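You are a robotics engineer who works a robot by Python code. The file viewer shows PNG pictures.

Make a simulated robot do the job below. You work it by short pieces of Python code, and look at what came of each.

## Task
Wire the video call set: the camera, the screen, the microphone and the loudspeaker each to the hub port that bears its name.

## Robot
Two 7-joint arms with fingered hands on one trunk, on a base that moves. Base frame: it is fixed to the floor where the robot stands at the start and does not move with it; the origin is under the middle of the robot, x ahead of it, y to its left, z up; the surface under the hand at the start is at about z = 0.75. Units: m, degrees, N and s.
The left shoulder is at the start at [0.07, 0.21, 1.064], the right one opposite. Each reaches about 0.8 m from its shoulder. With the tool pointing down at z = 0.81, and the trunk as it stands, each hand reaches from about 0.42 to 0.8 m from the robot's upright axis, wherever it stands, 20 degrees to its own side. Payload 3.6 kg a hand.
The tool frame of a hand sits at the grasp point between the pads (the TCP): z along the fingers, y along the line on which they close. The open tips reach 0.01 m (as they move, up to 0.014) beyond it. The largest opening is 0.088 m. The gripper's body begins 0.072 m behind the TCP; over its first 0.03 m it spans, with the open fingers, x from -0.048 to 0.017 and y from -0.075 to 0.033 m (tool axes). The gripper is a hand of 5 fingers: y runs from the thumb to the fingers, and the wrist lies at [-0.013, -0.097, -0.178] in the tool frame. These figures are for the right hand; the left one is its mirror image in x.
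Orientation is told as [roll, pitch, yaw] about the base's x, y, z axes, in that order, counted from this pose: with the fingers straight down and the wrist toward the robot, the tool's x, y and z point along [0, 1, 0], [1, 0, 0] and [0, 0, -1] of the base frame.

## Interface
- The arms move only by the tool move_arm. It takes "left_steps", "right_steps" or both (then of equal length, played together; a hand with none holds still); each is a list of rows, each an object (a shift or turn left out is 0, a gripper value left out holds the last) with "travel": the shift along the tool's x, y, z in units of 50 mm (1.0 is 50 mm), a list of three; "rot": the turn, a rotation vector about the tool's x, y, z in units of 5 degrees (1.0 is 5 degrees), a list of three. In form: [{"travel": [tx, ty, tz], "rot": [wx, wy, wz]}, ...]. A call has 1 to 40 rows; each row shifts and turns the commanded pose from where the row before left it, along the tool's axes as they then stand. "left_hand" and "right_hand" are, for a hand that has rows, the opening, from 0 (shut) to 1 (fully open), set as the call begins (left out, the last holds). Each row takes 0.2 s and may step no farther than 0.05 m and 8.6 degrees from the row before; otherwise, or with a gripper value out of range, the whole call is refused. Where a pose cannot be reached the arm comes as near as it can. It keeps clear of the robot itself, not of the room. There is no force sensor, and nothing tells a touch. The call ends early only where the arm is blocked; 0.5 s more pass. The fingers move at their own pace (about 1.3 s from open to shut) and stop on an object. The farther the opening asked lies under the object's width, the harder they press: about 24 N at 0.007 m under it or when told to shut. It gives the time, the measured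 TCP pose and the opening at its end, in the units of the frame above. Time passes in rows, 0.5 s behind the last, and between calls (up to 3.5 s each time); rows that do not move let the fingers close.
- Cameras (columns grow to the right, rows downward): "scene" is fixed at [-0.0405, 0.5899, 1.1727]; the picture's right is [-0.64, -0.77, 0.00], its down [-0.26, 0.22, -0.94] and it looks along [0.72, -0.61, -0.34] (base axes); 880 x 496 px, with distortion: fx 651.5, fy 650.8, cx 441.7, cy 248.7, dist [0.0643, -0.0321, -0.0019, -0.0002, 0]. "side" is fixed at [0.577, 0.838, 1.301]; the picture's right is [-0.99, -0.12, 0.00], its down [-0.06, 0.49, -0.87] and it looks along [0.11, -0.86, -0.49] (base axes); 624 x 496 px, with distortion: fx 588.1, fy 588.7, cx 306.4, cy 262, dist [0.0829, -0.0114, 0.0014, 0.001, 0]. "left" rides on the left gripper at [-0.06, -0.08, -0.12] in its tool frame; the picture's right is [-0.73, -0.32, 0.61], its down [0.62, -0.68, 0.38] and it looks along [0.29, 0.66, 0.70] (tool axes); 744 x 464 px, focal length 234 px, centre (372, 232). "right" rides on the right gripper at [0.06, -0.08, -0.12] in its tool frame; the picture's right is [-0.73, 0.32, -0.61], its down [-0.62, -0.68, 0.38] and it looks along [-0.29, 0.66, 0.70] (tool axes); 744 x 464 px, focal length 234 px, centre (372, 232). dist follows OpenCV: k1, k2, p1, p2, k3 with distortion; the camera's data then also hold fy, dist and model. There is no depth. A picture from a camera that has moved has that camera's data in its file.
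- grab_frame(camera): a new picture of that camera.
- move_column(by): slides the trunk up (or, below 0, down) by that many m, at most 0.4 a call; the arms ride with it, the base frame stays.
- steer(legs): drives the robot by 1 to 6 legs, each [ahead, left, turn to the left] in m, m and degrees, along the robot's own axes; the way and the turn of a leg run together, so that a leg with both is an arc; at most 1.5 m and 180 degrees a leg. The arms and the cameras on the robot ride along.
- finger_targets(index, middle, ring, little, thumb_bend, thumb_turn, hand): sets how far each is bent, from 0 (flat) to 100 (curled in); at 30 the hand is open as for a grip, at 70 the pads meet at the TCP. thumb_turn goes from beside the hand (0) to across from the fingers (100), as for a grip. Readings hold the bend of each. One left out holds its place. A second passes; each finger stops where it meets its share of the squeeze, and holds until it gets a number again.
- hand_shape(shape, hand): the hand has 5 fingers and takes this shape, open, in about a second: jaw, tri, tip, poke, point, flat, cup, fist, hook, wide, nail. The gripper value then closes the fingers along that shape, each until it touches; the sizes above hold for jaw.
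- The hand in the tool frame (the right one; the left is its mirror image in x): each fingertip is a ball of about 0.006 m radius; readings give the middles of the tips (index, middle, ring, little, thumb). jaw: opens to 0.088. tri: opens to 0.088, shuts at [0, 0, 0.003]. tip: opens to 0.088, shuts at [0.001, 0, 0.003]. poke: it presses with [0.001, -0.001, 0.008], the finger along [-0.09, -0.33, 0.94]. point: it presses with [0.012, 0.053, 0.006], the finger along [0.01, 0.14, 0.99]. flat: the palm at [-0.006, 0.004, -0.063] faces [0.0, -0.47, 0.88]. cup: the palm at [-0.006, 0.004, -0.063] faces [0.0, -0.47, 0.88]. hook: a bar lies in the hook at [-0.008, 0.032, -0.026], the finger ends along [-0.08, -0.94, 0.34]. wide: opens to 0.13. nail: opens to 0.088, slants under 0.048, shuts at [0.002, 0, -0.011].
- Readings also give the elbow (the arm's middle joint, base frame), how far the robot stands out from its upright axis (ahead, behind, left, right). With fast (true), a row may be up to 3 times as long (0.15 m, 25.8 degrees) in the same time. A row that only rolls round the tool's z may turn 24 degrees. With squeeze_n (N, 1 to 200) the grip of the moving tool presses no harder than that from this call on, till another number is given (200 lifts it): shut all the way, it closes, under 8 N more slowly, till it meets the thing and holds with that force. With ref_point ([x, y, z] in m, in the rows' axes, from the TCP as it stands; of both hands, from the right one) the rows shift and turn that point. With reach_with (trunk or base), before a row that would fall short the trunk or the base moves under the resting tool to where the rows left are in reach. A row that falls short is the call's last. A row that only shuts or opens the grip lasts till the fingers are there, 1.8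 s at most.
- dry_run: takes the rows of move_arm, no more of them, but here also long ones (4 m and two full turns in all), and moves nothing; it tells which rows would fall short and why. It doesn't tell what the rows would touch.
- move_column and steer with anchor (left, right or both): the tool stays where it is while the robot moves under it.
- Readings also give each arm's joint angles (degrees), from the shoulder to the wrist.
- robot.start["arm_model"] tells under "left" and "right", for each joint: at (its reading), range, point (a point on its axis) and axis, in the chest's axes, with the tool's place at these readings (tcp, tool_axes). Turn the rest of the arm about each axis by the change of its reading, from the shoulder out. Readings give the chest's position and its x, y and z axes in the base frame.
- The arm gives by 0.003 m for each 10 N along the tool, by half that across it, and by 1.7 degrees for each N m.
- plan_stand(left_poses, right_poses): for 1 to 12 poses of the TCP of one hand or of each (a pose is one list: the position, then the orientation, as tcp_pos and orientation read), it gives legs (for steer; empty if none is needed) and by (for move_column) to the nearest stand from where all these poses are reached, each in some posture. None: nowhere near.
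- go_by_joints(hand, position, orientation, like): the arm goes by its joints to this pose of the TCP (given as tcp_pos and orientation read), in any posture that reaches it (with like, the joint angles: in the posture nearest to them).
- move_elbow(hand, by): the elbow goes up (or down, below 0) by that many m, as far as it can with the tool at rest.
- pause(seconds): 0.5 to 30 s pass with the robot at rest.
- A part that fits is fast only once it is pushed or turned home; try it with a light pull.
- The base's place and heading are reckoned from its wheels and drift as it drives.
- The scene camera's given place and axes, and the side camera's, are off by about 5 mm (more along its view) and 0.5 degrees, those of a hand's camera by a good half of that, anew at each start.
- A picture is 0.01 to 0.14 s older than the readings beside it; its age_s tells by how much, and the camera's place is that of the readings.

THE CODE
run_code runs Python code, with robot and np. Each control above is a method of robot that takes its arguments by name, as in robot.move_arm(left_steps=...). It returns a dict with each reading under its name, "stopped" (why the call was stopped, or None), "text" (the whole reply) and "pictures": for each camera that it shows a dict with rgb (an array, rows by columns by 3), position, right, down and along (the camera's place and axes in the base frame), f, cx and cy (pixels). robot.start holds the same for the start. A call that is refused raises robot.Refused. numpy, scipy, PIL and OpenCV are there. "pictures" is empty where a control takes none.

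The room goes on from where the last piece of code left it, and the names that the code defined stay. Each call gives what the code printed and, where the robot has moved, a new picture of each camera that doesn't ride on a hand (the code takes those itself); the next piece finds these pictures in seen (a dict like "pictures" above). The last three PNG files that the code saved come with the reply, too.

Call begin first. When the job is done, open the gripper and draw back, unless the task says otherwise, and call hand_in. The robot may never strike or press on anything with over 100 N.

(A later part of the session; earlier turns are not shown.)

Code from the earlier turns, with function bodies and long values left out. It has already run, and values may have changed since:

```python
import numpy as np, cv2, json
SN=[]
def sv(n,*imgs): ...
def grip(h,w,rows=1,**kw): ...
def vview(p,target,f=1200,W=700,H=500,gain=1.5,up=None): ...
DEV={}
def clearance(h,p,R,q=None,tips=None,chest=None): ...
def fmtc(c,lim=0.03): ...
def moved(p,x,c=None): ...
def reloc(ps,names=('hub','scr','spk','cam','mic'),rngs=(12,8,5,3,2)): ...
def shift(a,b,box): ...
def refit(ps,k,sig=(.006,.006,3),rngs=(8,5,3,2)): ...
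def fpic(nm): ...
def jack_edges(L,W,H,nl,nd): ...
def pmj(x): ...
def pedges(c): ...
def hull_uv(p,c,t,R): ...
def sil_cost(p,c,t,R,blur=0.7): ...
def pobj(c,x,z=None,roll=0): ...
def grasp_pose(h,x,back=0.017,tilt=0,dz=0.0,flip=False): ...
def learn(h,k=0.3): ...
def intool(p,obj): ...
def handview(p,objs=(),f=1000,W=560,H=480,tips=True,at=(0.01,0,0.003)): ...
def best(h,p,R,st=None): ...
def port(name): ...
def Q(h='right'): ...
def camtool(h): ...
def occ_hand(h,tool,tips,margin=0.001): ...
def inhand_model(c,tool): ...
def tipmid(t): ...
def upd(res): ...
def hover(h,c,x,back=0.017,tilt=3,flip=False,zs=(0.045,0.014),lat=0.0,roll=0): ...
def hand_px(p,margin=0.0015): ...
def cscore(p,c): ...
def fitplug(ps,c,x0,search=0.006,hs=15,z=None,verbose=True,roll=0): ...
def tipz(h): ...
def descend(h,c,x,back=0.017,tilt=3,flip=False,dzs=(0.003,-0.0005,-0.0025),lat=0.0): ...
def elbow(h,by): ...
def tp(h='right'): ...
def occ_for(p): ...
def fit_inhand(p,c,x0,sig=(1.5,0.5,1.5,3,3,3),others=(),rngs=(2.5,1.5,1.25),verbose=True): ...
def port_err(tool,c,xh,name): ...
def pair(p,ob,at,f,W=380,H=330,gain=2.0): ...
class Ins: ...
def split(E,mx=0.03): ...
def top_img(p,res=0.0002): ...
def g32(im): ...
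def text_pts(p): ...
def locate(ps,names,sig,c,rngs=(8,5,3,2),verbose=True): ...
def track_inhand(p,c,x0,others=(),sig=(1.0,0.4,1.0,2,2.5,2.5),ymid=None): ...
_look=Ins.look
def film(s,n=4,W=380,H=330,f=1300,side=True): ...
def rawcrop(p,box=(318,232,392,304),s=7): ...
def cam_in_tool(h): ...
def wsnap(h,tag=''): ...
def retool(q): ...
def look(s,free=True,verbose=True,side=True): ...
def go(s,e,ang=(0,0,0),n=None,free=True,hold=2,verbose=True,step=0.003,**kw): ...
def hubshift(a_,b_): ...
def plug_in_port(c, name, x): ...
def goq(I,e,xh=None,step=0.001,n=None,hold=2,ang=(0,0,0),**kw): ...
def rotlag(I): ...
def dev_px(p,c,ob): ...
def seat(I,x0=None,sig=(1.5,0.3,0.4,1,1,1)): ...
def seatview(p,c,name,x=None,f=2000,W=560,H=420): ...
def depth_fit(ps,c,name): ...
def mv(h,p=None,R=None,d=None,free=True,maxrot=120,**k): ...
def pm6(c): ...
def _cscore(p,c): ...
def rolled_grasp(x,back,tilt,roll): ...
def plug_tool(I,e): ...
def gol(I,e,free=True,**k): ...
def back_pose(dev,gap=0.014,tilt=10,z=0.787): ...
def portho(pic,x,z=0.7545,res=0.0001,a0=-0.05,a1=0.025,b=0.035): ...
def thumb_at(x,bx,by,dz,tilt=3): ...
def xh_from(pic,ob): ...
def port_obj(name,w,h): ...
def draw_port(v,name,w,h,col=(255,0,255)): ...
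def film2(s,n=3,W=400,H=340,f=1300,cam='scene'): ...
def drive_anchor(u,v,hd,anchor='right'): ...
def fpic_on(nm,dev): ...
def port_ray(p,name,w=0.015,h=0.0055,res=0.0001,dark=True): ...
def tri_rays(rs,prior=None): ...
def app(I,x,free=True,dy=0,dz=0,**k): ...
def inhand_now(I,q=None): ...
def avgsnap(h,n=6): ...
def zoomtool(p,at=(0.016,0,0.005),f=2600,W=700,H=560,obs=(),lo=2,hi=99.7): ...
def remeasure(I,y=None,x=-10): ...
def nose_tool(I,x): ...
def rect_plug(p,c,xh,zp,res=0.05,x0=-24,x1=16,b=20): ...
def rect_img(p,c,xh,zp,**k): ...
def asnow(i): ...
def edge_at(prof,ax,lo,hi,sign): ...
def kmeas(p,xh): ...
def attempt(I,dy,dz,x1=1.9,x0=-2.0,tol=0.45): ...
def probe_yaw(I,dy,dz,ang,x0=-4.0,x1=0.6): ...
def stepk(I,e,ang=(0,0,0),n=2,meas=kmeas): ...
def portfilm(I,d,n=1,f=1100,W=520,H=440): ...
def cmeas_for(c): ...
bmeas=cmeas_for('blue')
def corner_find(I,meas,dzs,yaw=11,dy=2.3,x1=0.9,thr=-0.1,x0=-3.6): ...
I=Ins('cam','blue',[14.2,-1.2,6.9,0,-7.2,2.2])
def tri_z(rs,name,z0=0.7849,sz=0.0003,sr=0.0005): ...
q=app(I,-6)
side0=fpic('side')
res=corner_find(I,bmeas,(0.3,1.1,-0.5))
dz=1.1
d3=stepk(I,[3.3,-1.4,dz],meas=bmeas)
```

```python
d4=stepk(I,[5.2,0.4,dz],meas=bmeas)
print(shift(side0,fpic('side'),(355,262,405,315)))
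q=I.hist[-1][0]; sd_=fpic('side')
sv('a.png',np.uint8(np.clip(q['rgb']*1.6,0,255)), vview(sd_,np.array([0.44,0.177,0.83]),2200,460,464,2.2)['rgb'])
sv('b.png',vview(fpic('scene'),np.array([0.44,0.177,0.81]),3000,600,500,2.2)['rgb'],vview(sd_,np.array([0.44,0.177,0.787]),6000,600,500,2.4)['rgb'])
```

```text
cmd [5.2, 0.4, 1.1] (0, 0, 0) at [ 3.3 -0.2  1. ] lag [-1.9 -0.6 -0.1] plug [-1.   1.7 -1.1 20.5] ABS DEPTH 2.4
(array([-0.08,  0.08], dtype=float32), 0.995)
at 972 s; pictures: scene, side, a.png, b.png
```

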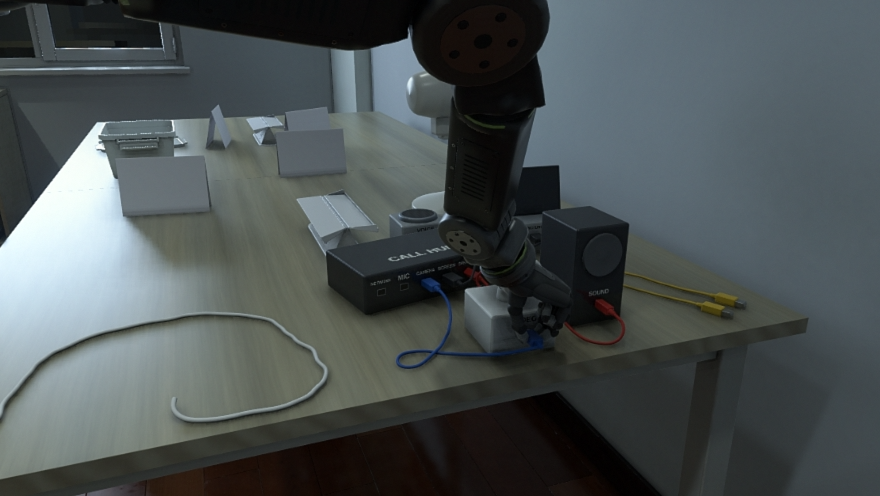

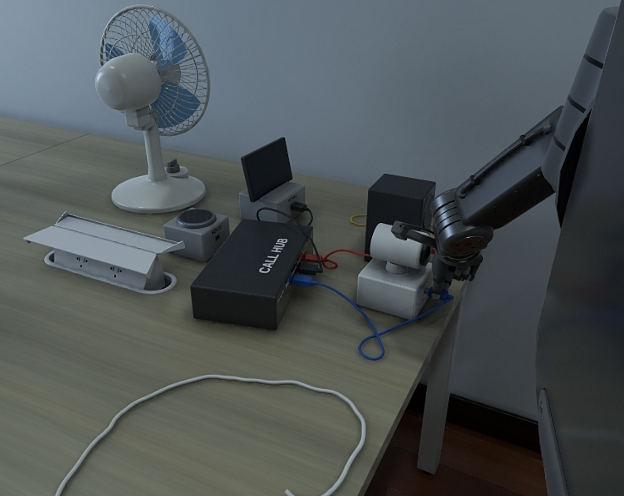

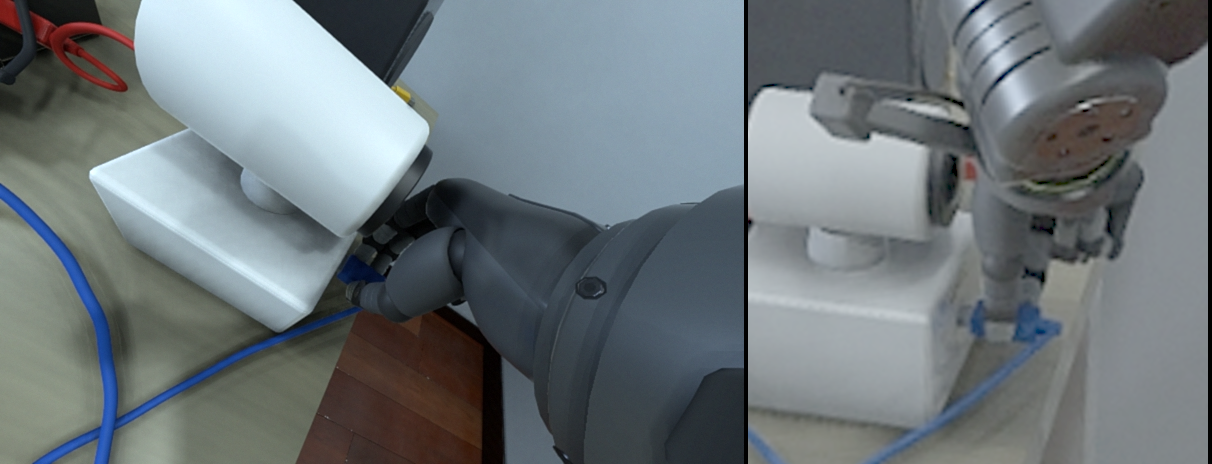

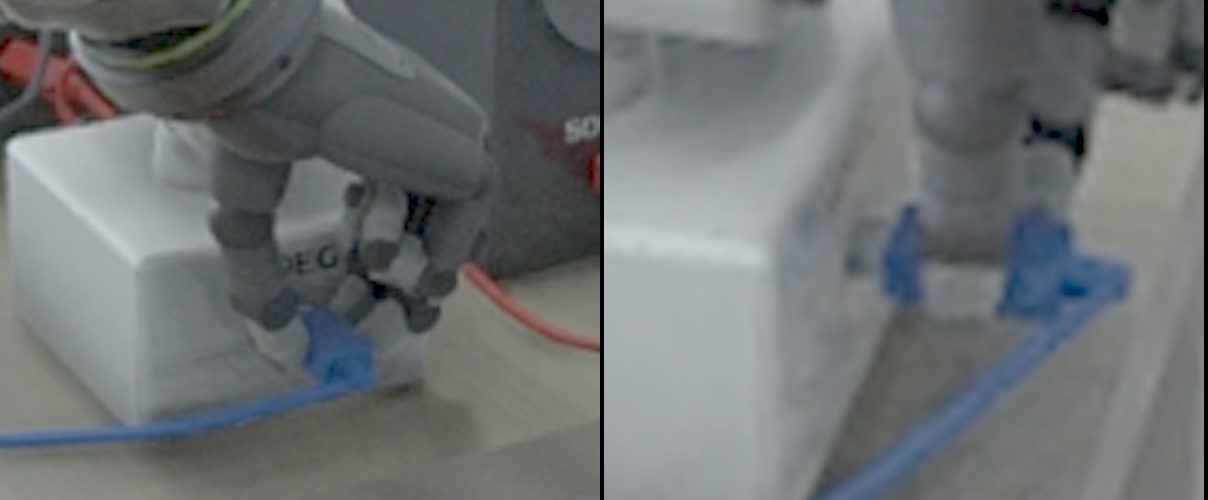

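```python
x=seat(I,[3.0])
d=stepk(I,[7.2,0.2,dz],meas=bmeas)
print(shift(side0,fpic('side'),(355,262,405,315)))
x=seat(I,[4.0])
sv('a.png',*portfilm(I,x[0],1),*film2(I,1))
print(Q('right'))
```

```text
seat depth,y,z,r,p,y [ 2.2 -0.1  1.   0.1  0.9 -1.1] of 9.5 | in tool [13.5 -1.4  6.1] lag [-1.9 -0.6 -0.1] ([[7.8, 11.6, 3.3], [-7.3, 11.3, 3.5], [1.1, -13.0, 2.4]], 0.0129)
cmd [7.2, 0.2, 1.1] (0, 0, 0) at [ 4.3 -0.   1.1] lag [-2.9 -0.2  0. ] plug [-1.2  1.7 -2.1 20.4] ABS DEPTH 3.1
(array([-0.11,  0.08], dtype=float32), 0.995)
seat depth,y,z,r,p,y [ 2.7  0.   1.1  0.1  1.  -1.3] of 9.5 | in tool [13.  -1.3  6.1] lag [-2.9 -0.2 -0. ] ([[7.8, 11.6, 3.3], [-7.3, 11.3, 3.5], [0.1, -12.7, 2.2]], 0.0129)
[  97.7  110.4 -147.1   80.6   35.5  -38.4  123.9]
at 973 s; pictures: scene, side, a.png
```

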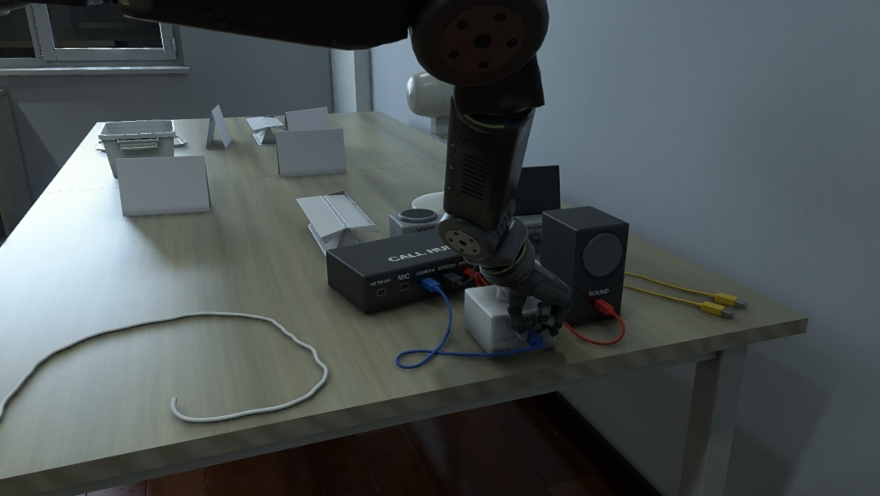

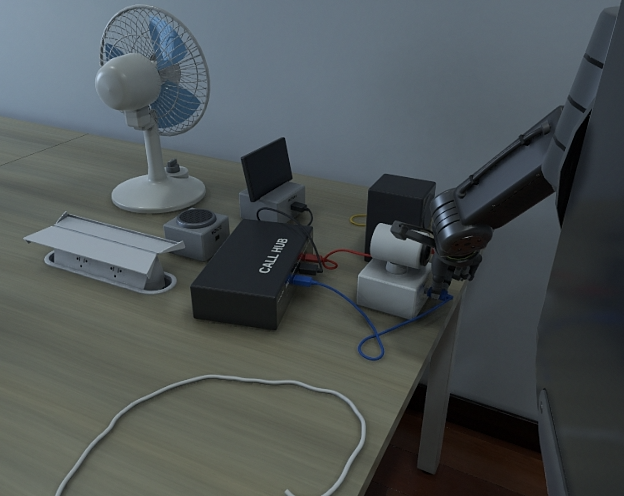

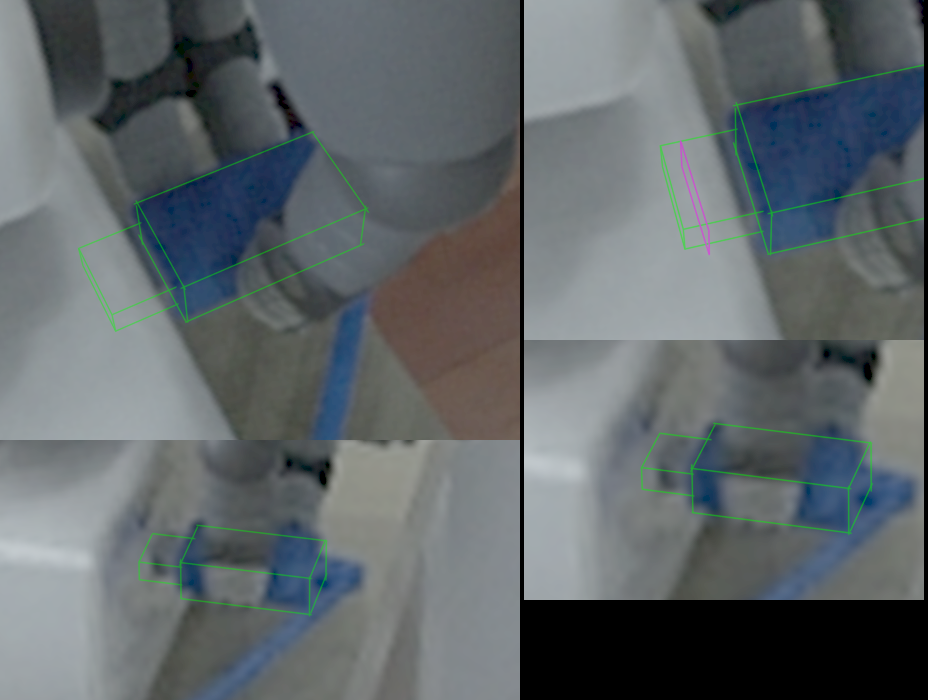

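```python
grip('right',0,squeeze_n=15)
d=stepk(I,[8.2,0.2,0.6],meas=bmeas)
print(shift(side0,fpic('side'),(355,262,405,315)))
d=stepk(I,[9.4,0.2,0.6],meas=bmeas)
print(shift(side0,fpic('side'),(355,262,405,315)))
x=seat(I,[d])
sv('a.png',*portfilm(I,x[0],1),*film2(I,1))
print(Q('right'))
```

```text
right width 0.0126 bend [65.0, 66.0, 100.0, 100.0, 63.0, 100.0] 
   tips mm [[7.6, 11.3, 3.0], [-7.3, 11.3, 3.5], [-21.1, -3.8, -54.4], [-31.1, -3.7, -59.2], [0.1, -12.7, 2.2]]
cmd [8.2, 0.2, 0.6] (0, 0, 0) at [ 5.  -0.2  0.6] lag [-3.2 -0.4 -0.1] plug [-1.9  1.6 -0.8 20.3] ABS DEPTH 3.1
(array([-0.08,  0.09], dtype=float32), 0.995)
cmd [9.4, 0.2, 0.6] (0, 0, 0) at [ 6.  -0.6  1. ] lag [-3.4 -0.7  0.3] plug [-2.2  1.9 -2.9 20.4] ABS DEPTH 3.8
(array([-0.1 ,  0.09], dtype=float32), 0.994)
seat depth,y,z,r,p,y [ 4.  -0.3  0.9 -0.   0.3  0.6] of 9.5 | in tool [12.6 -1.5  6. ] lag [-3.4 -0.7  0.3] ([[7.3, 10.9, 3.1], [-7.3, 11.3, 3.5], [-1.0, -12.7, 1.9]], 0.0118)
[  96.2  108.7 -147.6   80.    35.9  -37.4  126. ]
at 975 s; pictures: scene, side, a.png
```

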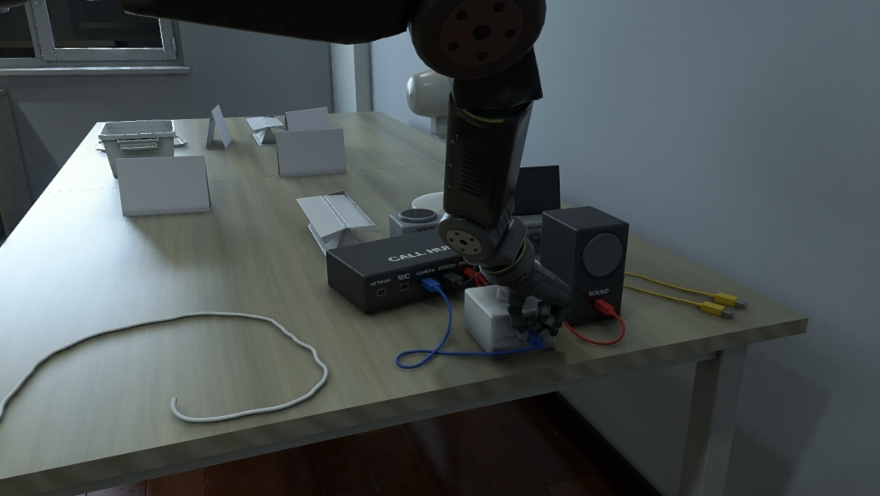

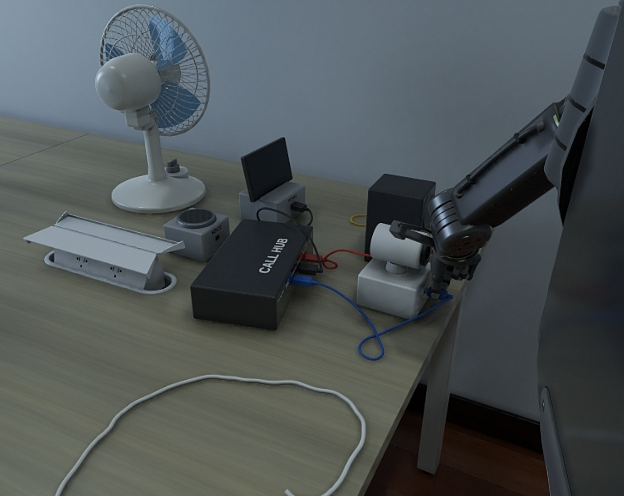

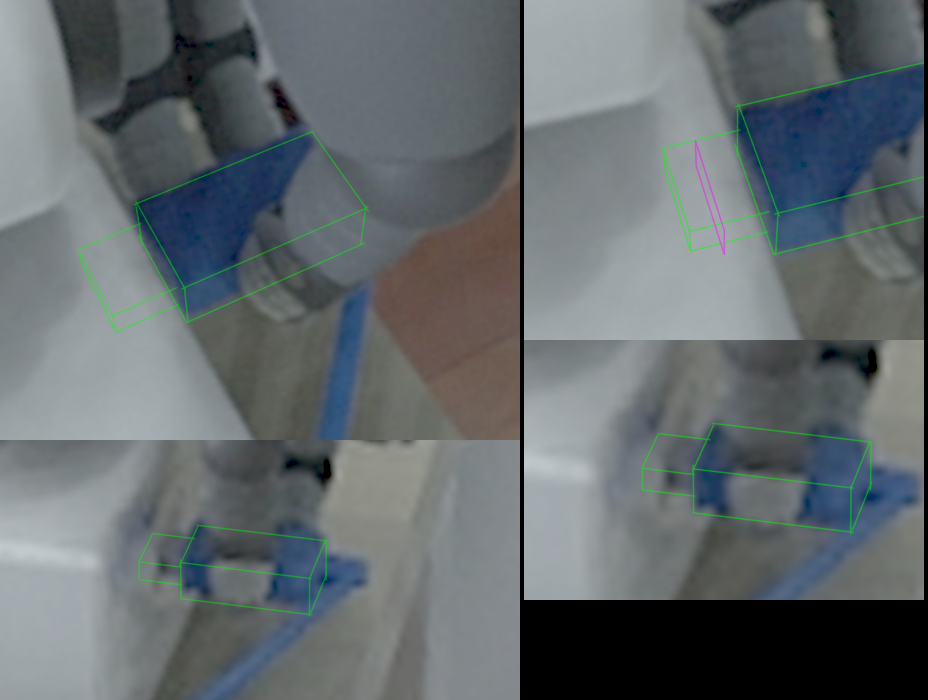

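```python
d=stepk(I,[10.9,0.6,0.7],meas=bmeas)
print(shift(side0,fpic('side'),(355,262,405,315)))
x=seat(I,[d])
sv('a.png',*portfilm(I,x[0],1),*film2(I,1))
print(Q('right'))
```

```text
cmd [10.9, 0.6, 0.7] (0, 0, 0) at [ 7.3 -0.8  1.1] lag [-3.6 -1.3  0.3] plug [-3.   2.1 -5.5 20.3] ABS DEPTH 4.4
(array([-0.11,  0.06], dtype=float32), 0.993)
seat depth,y,z,r,p,y [ 0.8 -0.5  0.8 -0.4  0.4  0.8] of 9.5 | in tool [ 8.2 -1.7  5.6] lag [-3.6 -1.3  0.3] ([[7.3, 10.9, 3.1], [-7.7, 11.8, 2.5], [-1.0, -12.7, 1.9]], 0.012)
[  96.   108.2 -147.7   79.8   36.2  -37.3  126.3]
at 976 s; pictures: scene, side, a.png
```

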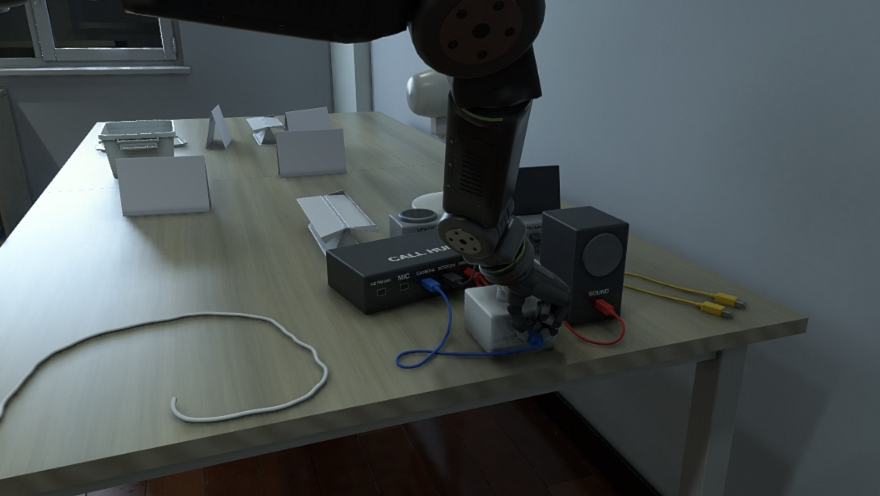

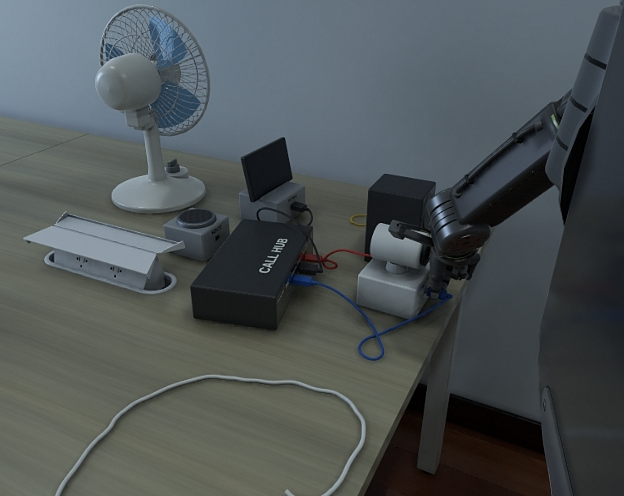

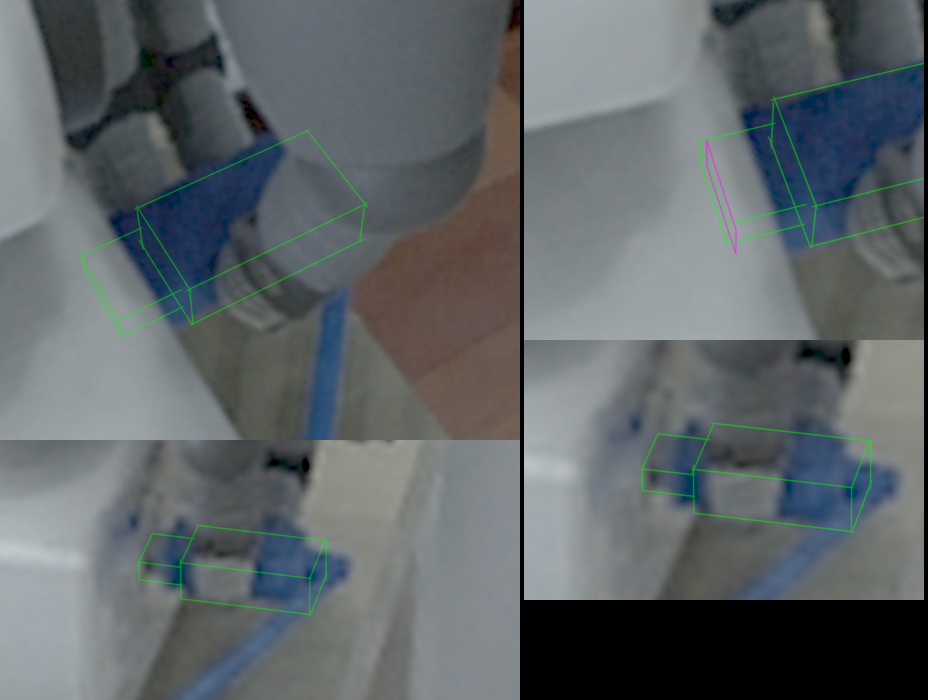

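```python
goq(I,[7.0,0.0,0.8],n=2)
grip('right',0.0225,rows=2)
q=_look(I,False,True); sd_=fpic_on('side','cam'); I.hist.append((q,I.xh.copy(),sd_))
ims=portfilm(I,4.5,1)
gol(I,[4.5,0,0.7],xh=[16.8,-0.8,5.0,0,-11,0]); I.B=I.B[-2:]
ims+=portfilm(I,4.5,1)
sv('a.png',*ims); print(Q('right'))
```

```text
right width 0.0223 bend [60.0, 60.0, 96.0, 97.0, 60.0, 100.0] 
   tips mm [[7.3, 16.5, 4.0], [-7.6, 17.1, 3.8], [-20.1, -6.3, -48.9], [-31.2, -7.5, -52.1], [-0.3, -17.9, 2.5]]
tip [ 7.35 -1.19  0.38] ang [ 0.1 -0.3 -0. ] lag [ 0.3 -0.5  0.1] vis-read [-0.1  0.4 -0.1] tips [[7.3, 16.5, 4.0], [-7.6, 17.1, 3.8], [-0.3, -17.9, 2.5]]
tip [ 5.29 -1.4   0.11] ang [ 0.1 -0.2 -0.1] lag [ 0.6 -0.6 -0. ] vis-read [-0.3 -0.2  0.3] tips [[7.3, 16.5, 4.0], [-7.6, 17.1, 3.8], [-0.3, -17.9, 2.5]]
[  91.3  107.4 -147.8   80.5   31.3  -33.5  138.2]
at 981 s; pictures: scene, side, a.png
```

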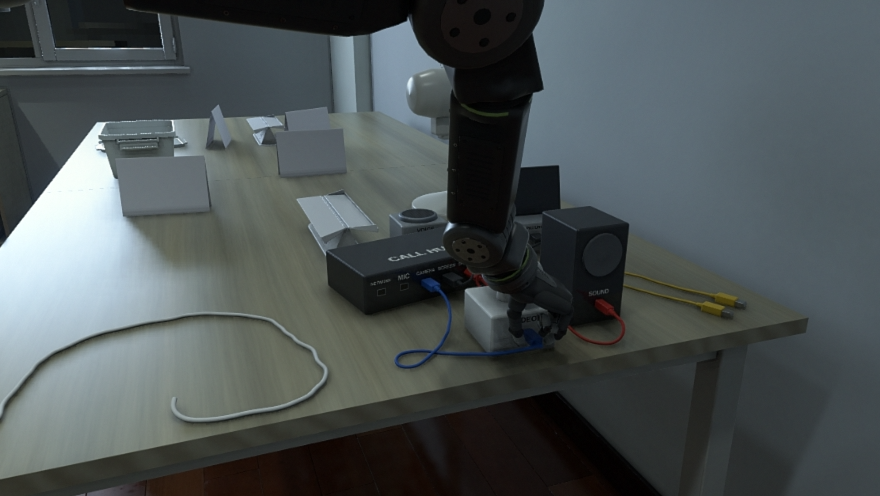

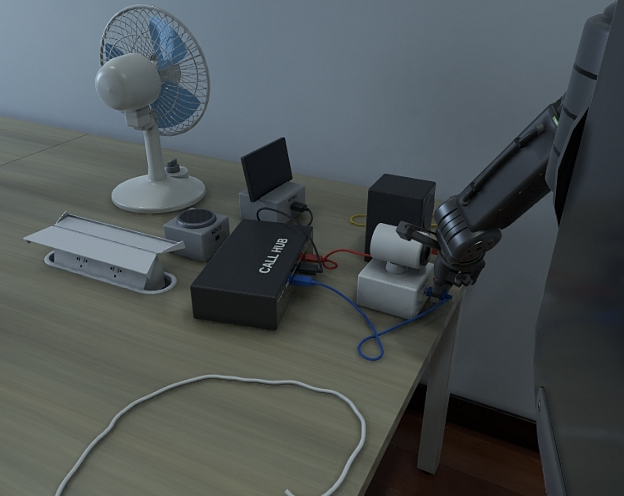

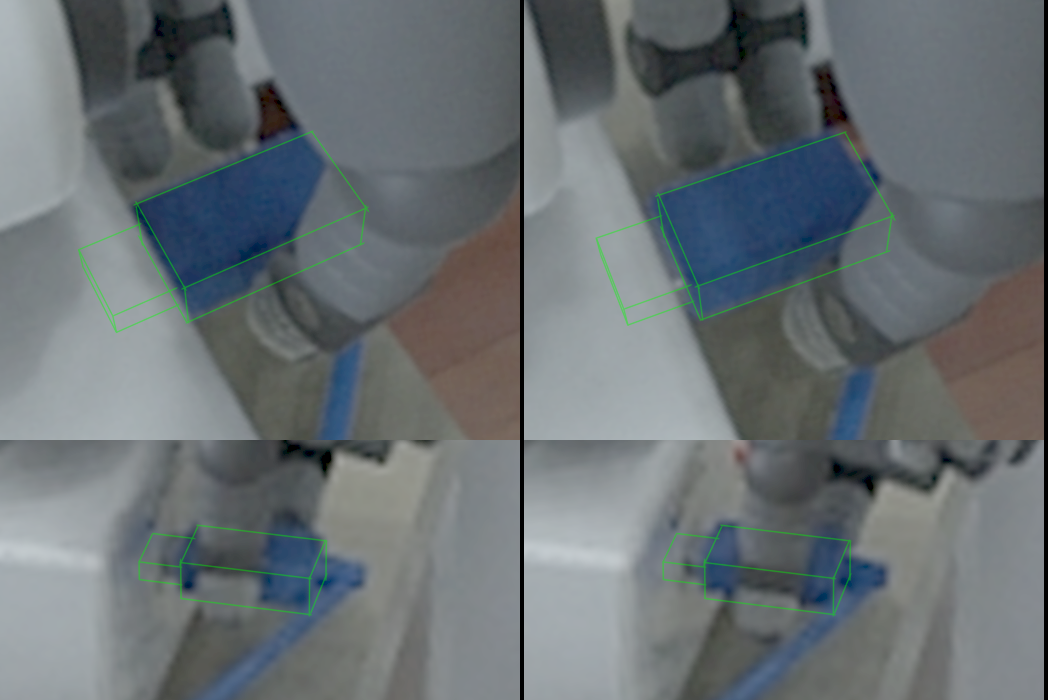

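```python
gol(I,[4.3,0.4,0.9]); I.B=I.B[-2:]
grip('right',0,squeeze_n=18)
ims=[]
for xx in (6.5,8.5,10.3):
    goq(I,[xx,0.4,0.8],n=2); q=_look(I,False,False); sd_=fpic_on('side','cam'); I.hist.append((q,I.xh.copy(),sd_))
    print(xx,'at',(I.e-I.trim).round(1),'lag',I.lag.round(1),bmeas(q,I.xh).round(1),shift(side0,fpic('side'),(355,262,405,315)))
    ims+=portfilm(I,5.5,1,W=400,H=380)
sv('a.png',*ims); print(Q('right'))
```

```text
tip [ 4.59 -0.29  0.26] ang [ 0.  -0.2 -0.1] lag [ 0.2  0.  -0.1] vis-read [-0.1 -0.1 -0.9] tips [[7.3, 16.5, 4.0], [-7.6, 17.1, 3.8], [-0.3, -17.9, 2.5]]
right width 0.0102 bend [65.0, 65.0, 99.0, 100.0, 64.0, 100.0] 
   tips mm [[6.3, 10.8, 2.6], [-7.7, 10.0, 3.1], [-21.2, -6.5, -51.8], [-30.4, -7.3, -57.0], [-0.1, -13.7, 2.2]]
6.5 at [5.6 0.8 1. ] lag [-1.   0.5  0.1] [-0.7  1.3  2.3 20.7] (array([-0.08,  0.04], dtype=float32), 0.996)
8.5 at [6.3 0.7 1.2] lag [-2.2  0.3  0.3] [-1.6  1.3  0.  20.5] (array([-0.07,  0.04], dtype=float32), 0.995)
10.3 at [6.9 0.  1.3] lag [-3.4 -0.3  0.4] [-2.2  1.7 -1.3 20.4] (array([-0.09,  0.06], dtype=float32), 0.995)
[  91.2  106.9 -147.6   80.5   31.8  -33.9  138.1]
at 986 s; pictures: scene, side, a.png
```

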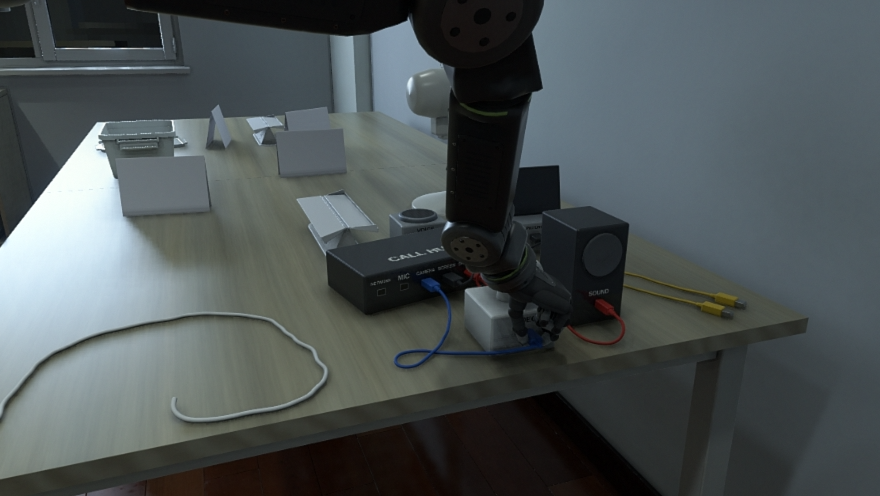

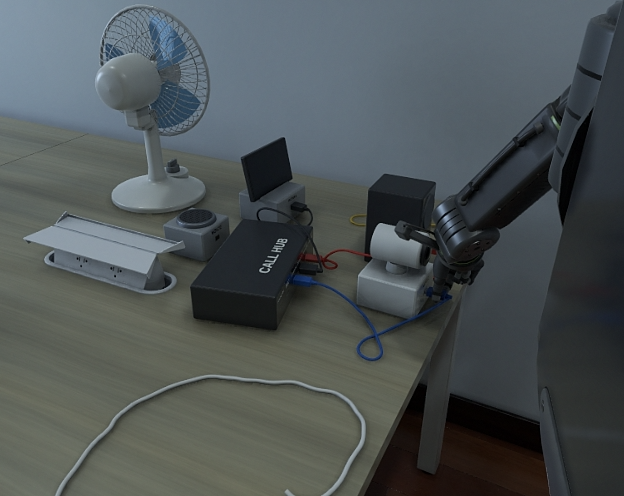

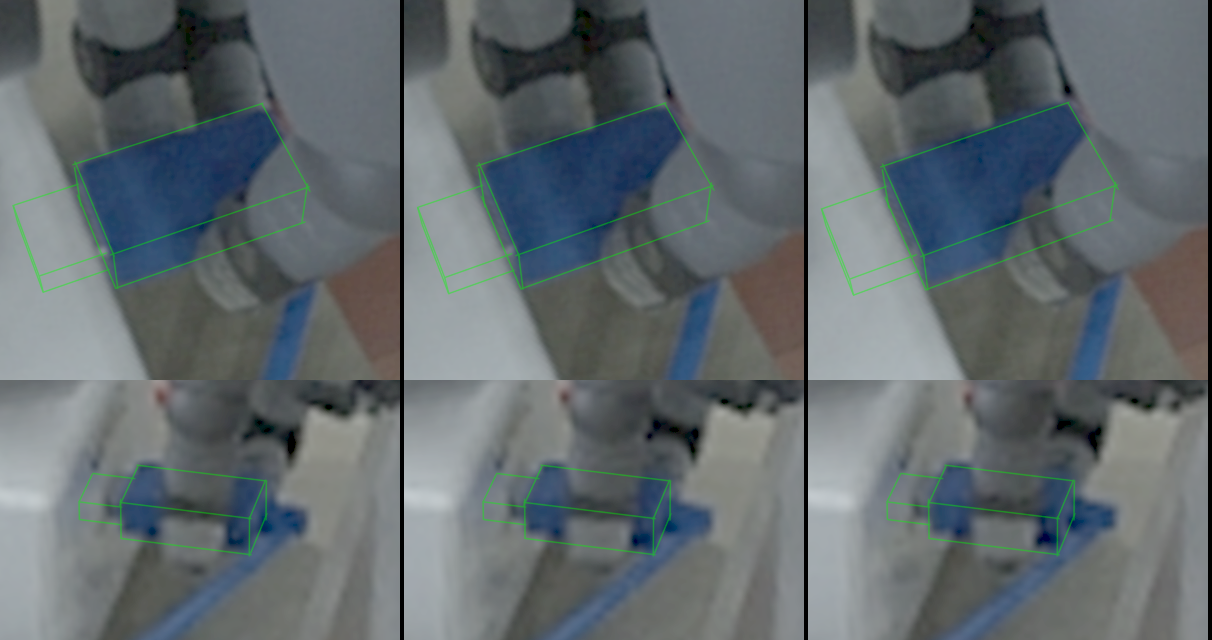

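```python
ims=[]
for xx in (12.0,13.5):
    goq(I,[xx,0.8,0.5],n=2); q=_look(I,False,False); sd_=fpic_on('side','cam'); I.hist.append((q,I.xh.copy(),sd_))
    print(xx,'at',(I.e-I.trim).round(1),'lag',I.lag.round(1),bmeas(q,I.xh).round(1),shift(side0,fpic('side'),(355,262,405,315)),tp())
    ims+=portfilm(I,5.5,1,W=500,H=400)
sv('a.png',*ims); print(Q('right'))
```

```text
12.0 at [7.6 0.7 0.8] lag [-4.4 -0.   0.3] [-1.9  1.1  0.2 20.5] (array([-0.09,  0.04], dtype=float32), 0.995) ([[6.1, 12.1, 4.1], [-9.1, 11.6, 4.4], [-2.3, -12.4, 1.4]], 0.01)
13.5 at [10.1  0.5  1. ] lag [-3.4 -0.3  0.6] [-3.5  1.3 -2.9 20.3] (array([-0.11,  0.05], dtype=float32), 0.994) ([[6.2, 10.8, 3.8], [-9.1, 11.6, 4.4], [-2.3, -12.4, 1.4]], 0.01)
[  90.3  105.9 -147.5   80.3   32.4  -33.8  138.5]
at 988 s; pictures: scene, side, a.png
```

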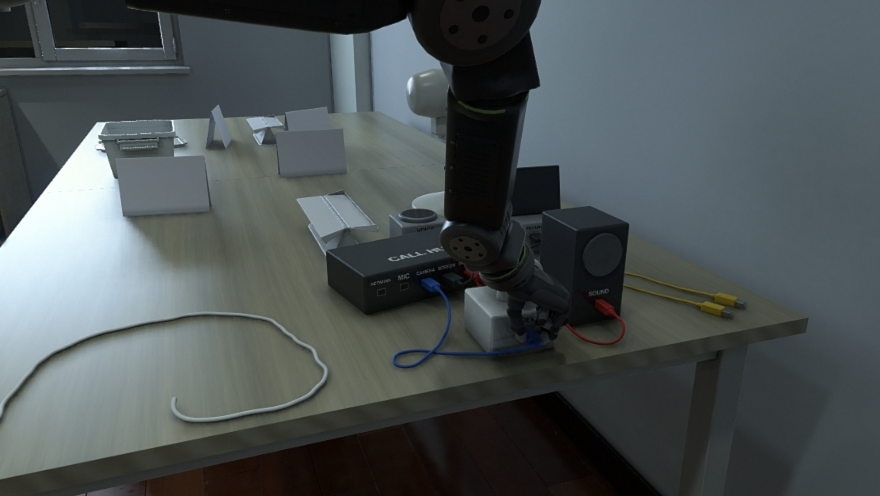

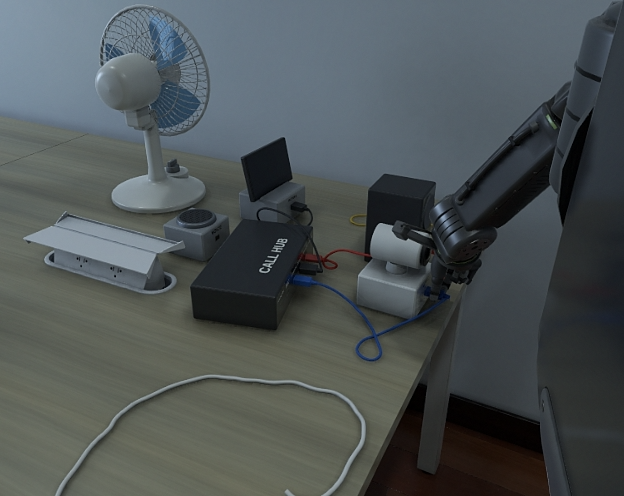

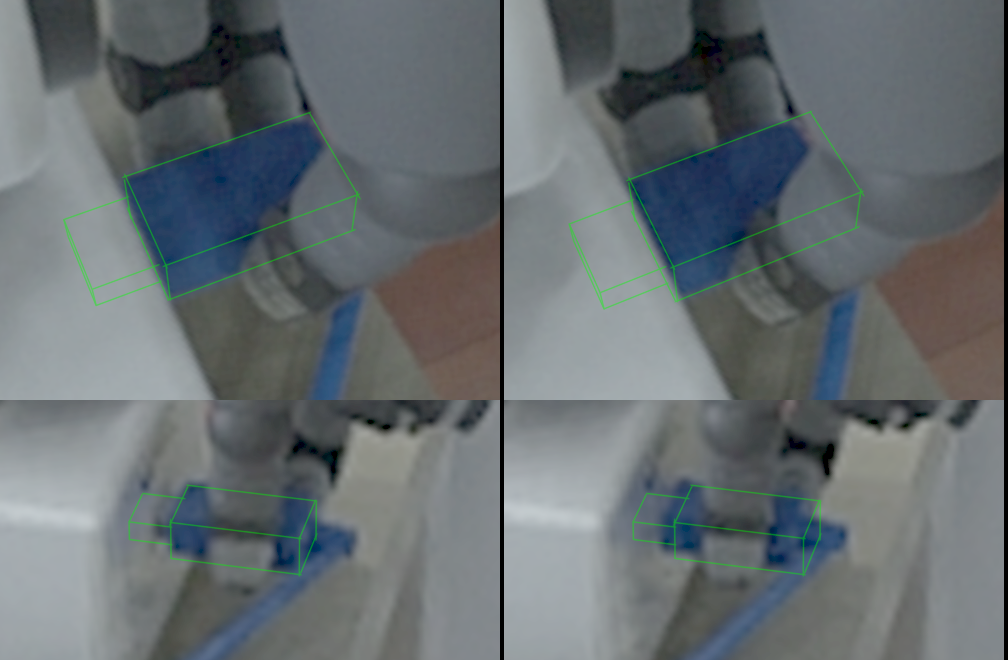

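```python
ims=[]
for xx in (15.0,16.4):
    goq(I,[xx,0.8,0.5],n=2); q=_look(I,False,False); sd_=fpic_on('side','cam'); I.hist.append((q,I.xh.copy(),sd_))
    print(xx,'at',(I.e-I.trim).round(1),'lag',I.lag.round(1),shift(side0,fpic('side'),(355,262,405,315)),tp())
    ims+=portfilm(I,9.2,1,W=500,H=400)
sv('a.png',*ims); print(Q('right'))
```

```text
15.0 at [ 9.6 -0.2  1. ] lag [-5.4 -0.9  0.6] (array([-0.28,  0.05], dtype=float32), 0.989) ([[5.8, 11.2, 3.1], [-7.1, 11.2, 3.4], [-0.4, -13.0, 2.2]], 0.0101)
16.4 at [11.2 -0.7  0.8] lag [-5.2 -1.4  0.5] (array([-1.6, -0.3], dtype=float32), 0.988) ([[7.1, 11.0, 3.5], [-6.1, 10.6, 3.1], [-0.4, -13.0, 2.2]], 0.0108)
[  85.7  102.8 -146.7   79.4   32.3  -32.1  143.1]
at 990 s; pictures: scene, side, a.png
```

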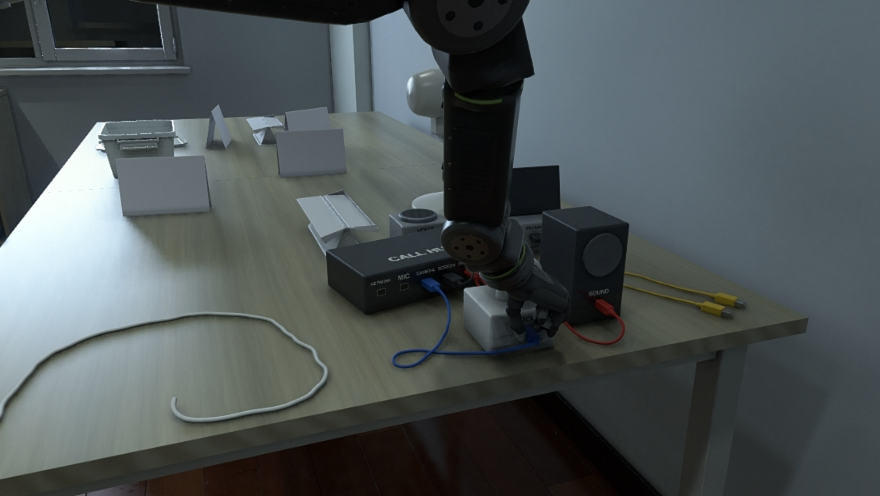

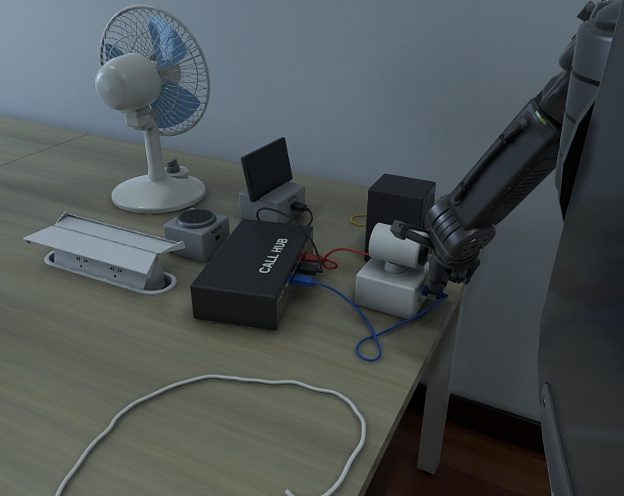

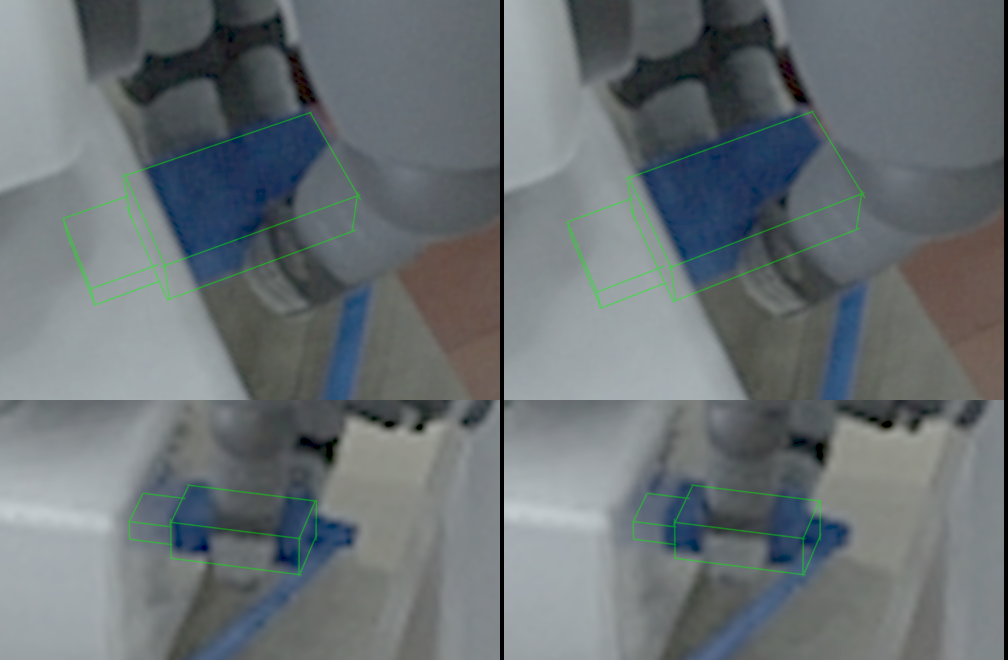

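```python
goq(I,[11.6,0.2,0.6],n=2)
grip('right',0.026,rows=2)
mv('right',d=[-0.004,0,0.012],ignore=('cam','barrel'),free=False,step=0.004)
mv('right',d=[-0.02,0,0.04],ignore=('cam','barrel'),free=False)
q=avgsnap('right'); sd_=fpic('side'); sc_=fpic('scene')
sv('a.png',np.uint8(np.clip(q['rgb']*1.5,0,255)),vview(sd_,np.array([0.44,0.177,0.787]),6000,460,464,2.4)['rgb'])
```

```text
right width 0.0262 bend [58.0, 57.0, 96.0, 96.0, 58.0, 100.0] 
   tips mm [[7.8, 19.3, 3.0], [-7.4, 19.2, 4.8], [-21.3, -5.2, -47.3], [-31.7, -7.1, -51.6], [-0.1, -19.7, 1.7]]
right at [0.4283 0.1768 0.7996] hd -1.0 err [-0.2  0.3  0.3] [ 0.1 -0.2 -0.2] marg 6 | cam-index 5, barrel-index 15
  WARNING shoulder [  79.7  104.1 -141.2   81.7   31.1  -32.   144.3]
right at [0.407  0.1769 0.84  ] hd -1.0 err [-1.5  0.4  0.7] [ 0.1 -0.1 -0.2] marg 22 | 
  WARNING shoulder [  71.6  115.4 -125.2   91.3   35.2  -36.   132. ]
at 995 s; pictures: scene, side, a.png
```

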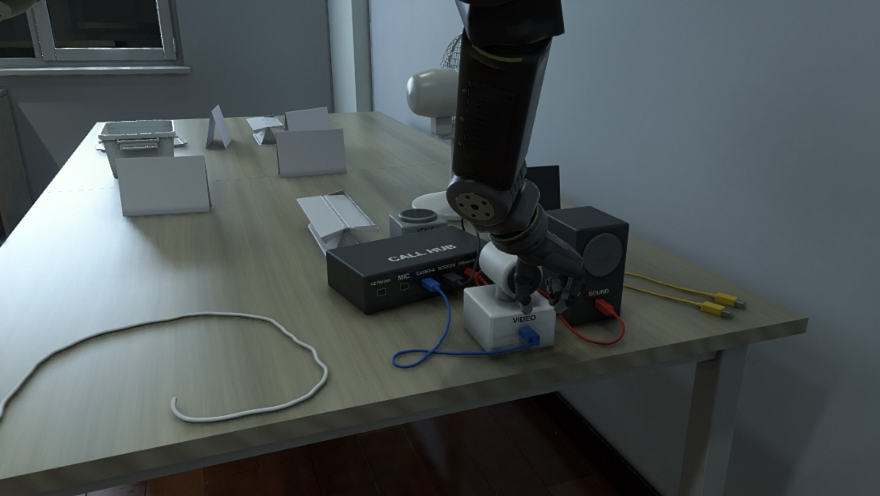

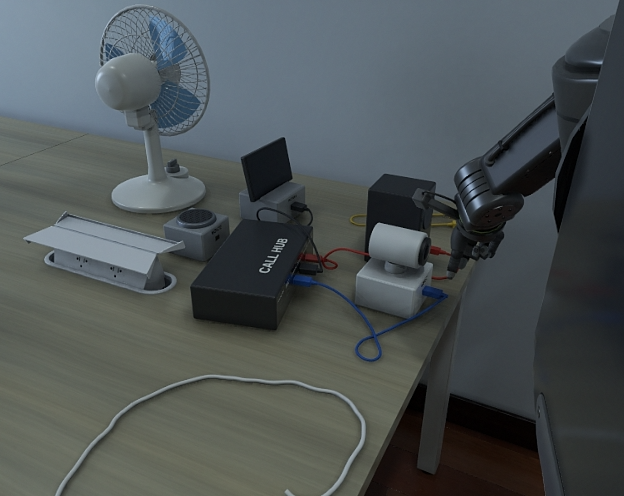

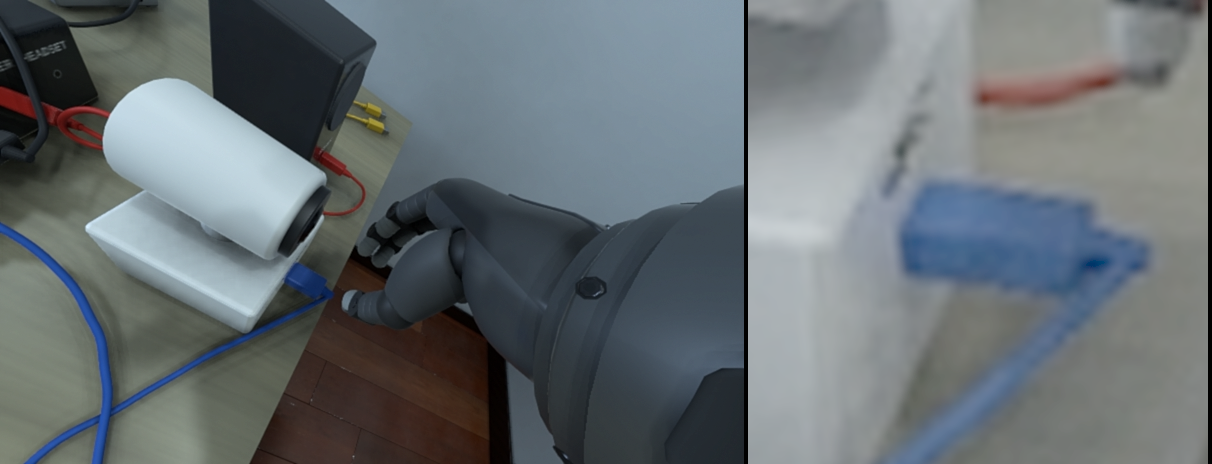

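```python
mv('right',d=[-0.02,-0.025,-0.03])
q=avgsnap('right'); sd_=fpic('side'); sc_=fpic('scene')
qq=reloc([q],names=('hub','spk','scr'))[0] if False else q
refit([q,sd_,sc_],'cam')
x=locate([q],['cam'],[.0015]*3+[.0015]*3,q['tool'][0],rngs=(4,2,1.5),verbose=False); q2=moved(q,x,q['tool'][0])
sd2=fpic_on('side','cam'); sc2=fpic_on('scene','cam')
xx=depth_fit([q2,sd2,sc2],'blue','cam'); print(xx.round(2), DEV['cam'])
sv('a.png',seatview(q2,'blue','cam',xx,f=2200,W=420,H=340),seatview(sd2,'blue','cam',xx,f=7000,W=400,H=340),seatview(sc2,'blue','cam',xx,f=6000,W=400,H=340))
```

```text
right at [0.3871 0.1515 0.8094] hd -1.0 err [-1.4 -0.   0.1] [ 0.2 -0.2 -0.2] marg 10 | 
  WARNING shoulder [  76.6  111.6 -136.8   82.    31.8  -27.8  137.5]
fit [ 0.4508  0.1769 -0.8965] n 263 med 0.35
cam moved from start by mm [-34.1  -0.8] deg -1.2
fit [ 8.6023 -0.1609  0.7509  1.8868  1.0104  0.1422] n 95 med 0.19
[ 8.6  -0.16  0.75  1.89  1.01  0.14] [ 0.4508  0.1769 -0.8965  0.0988  0.0945  0.8121  0.7542]
at 996 s; pictures: scene, side, a.png
```

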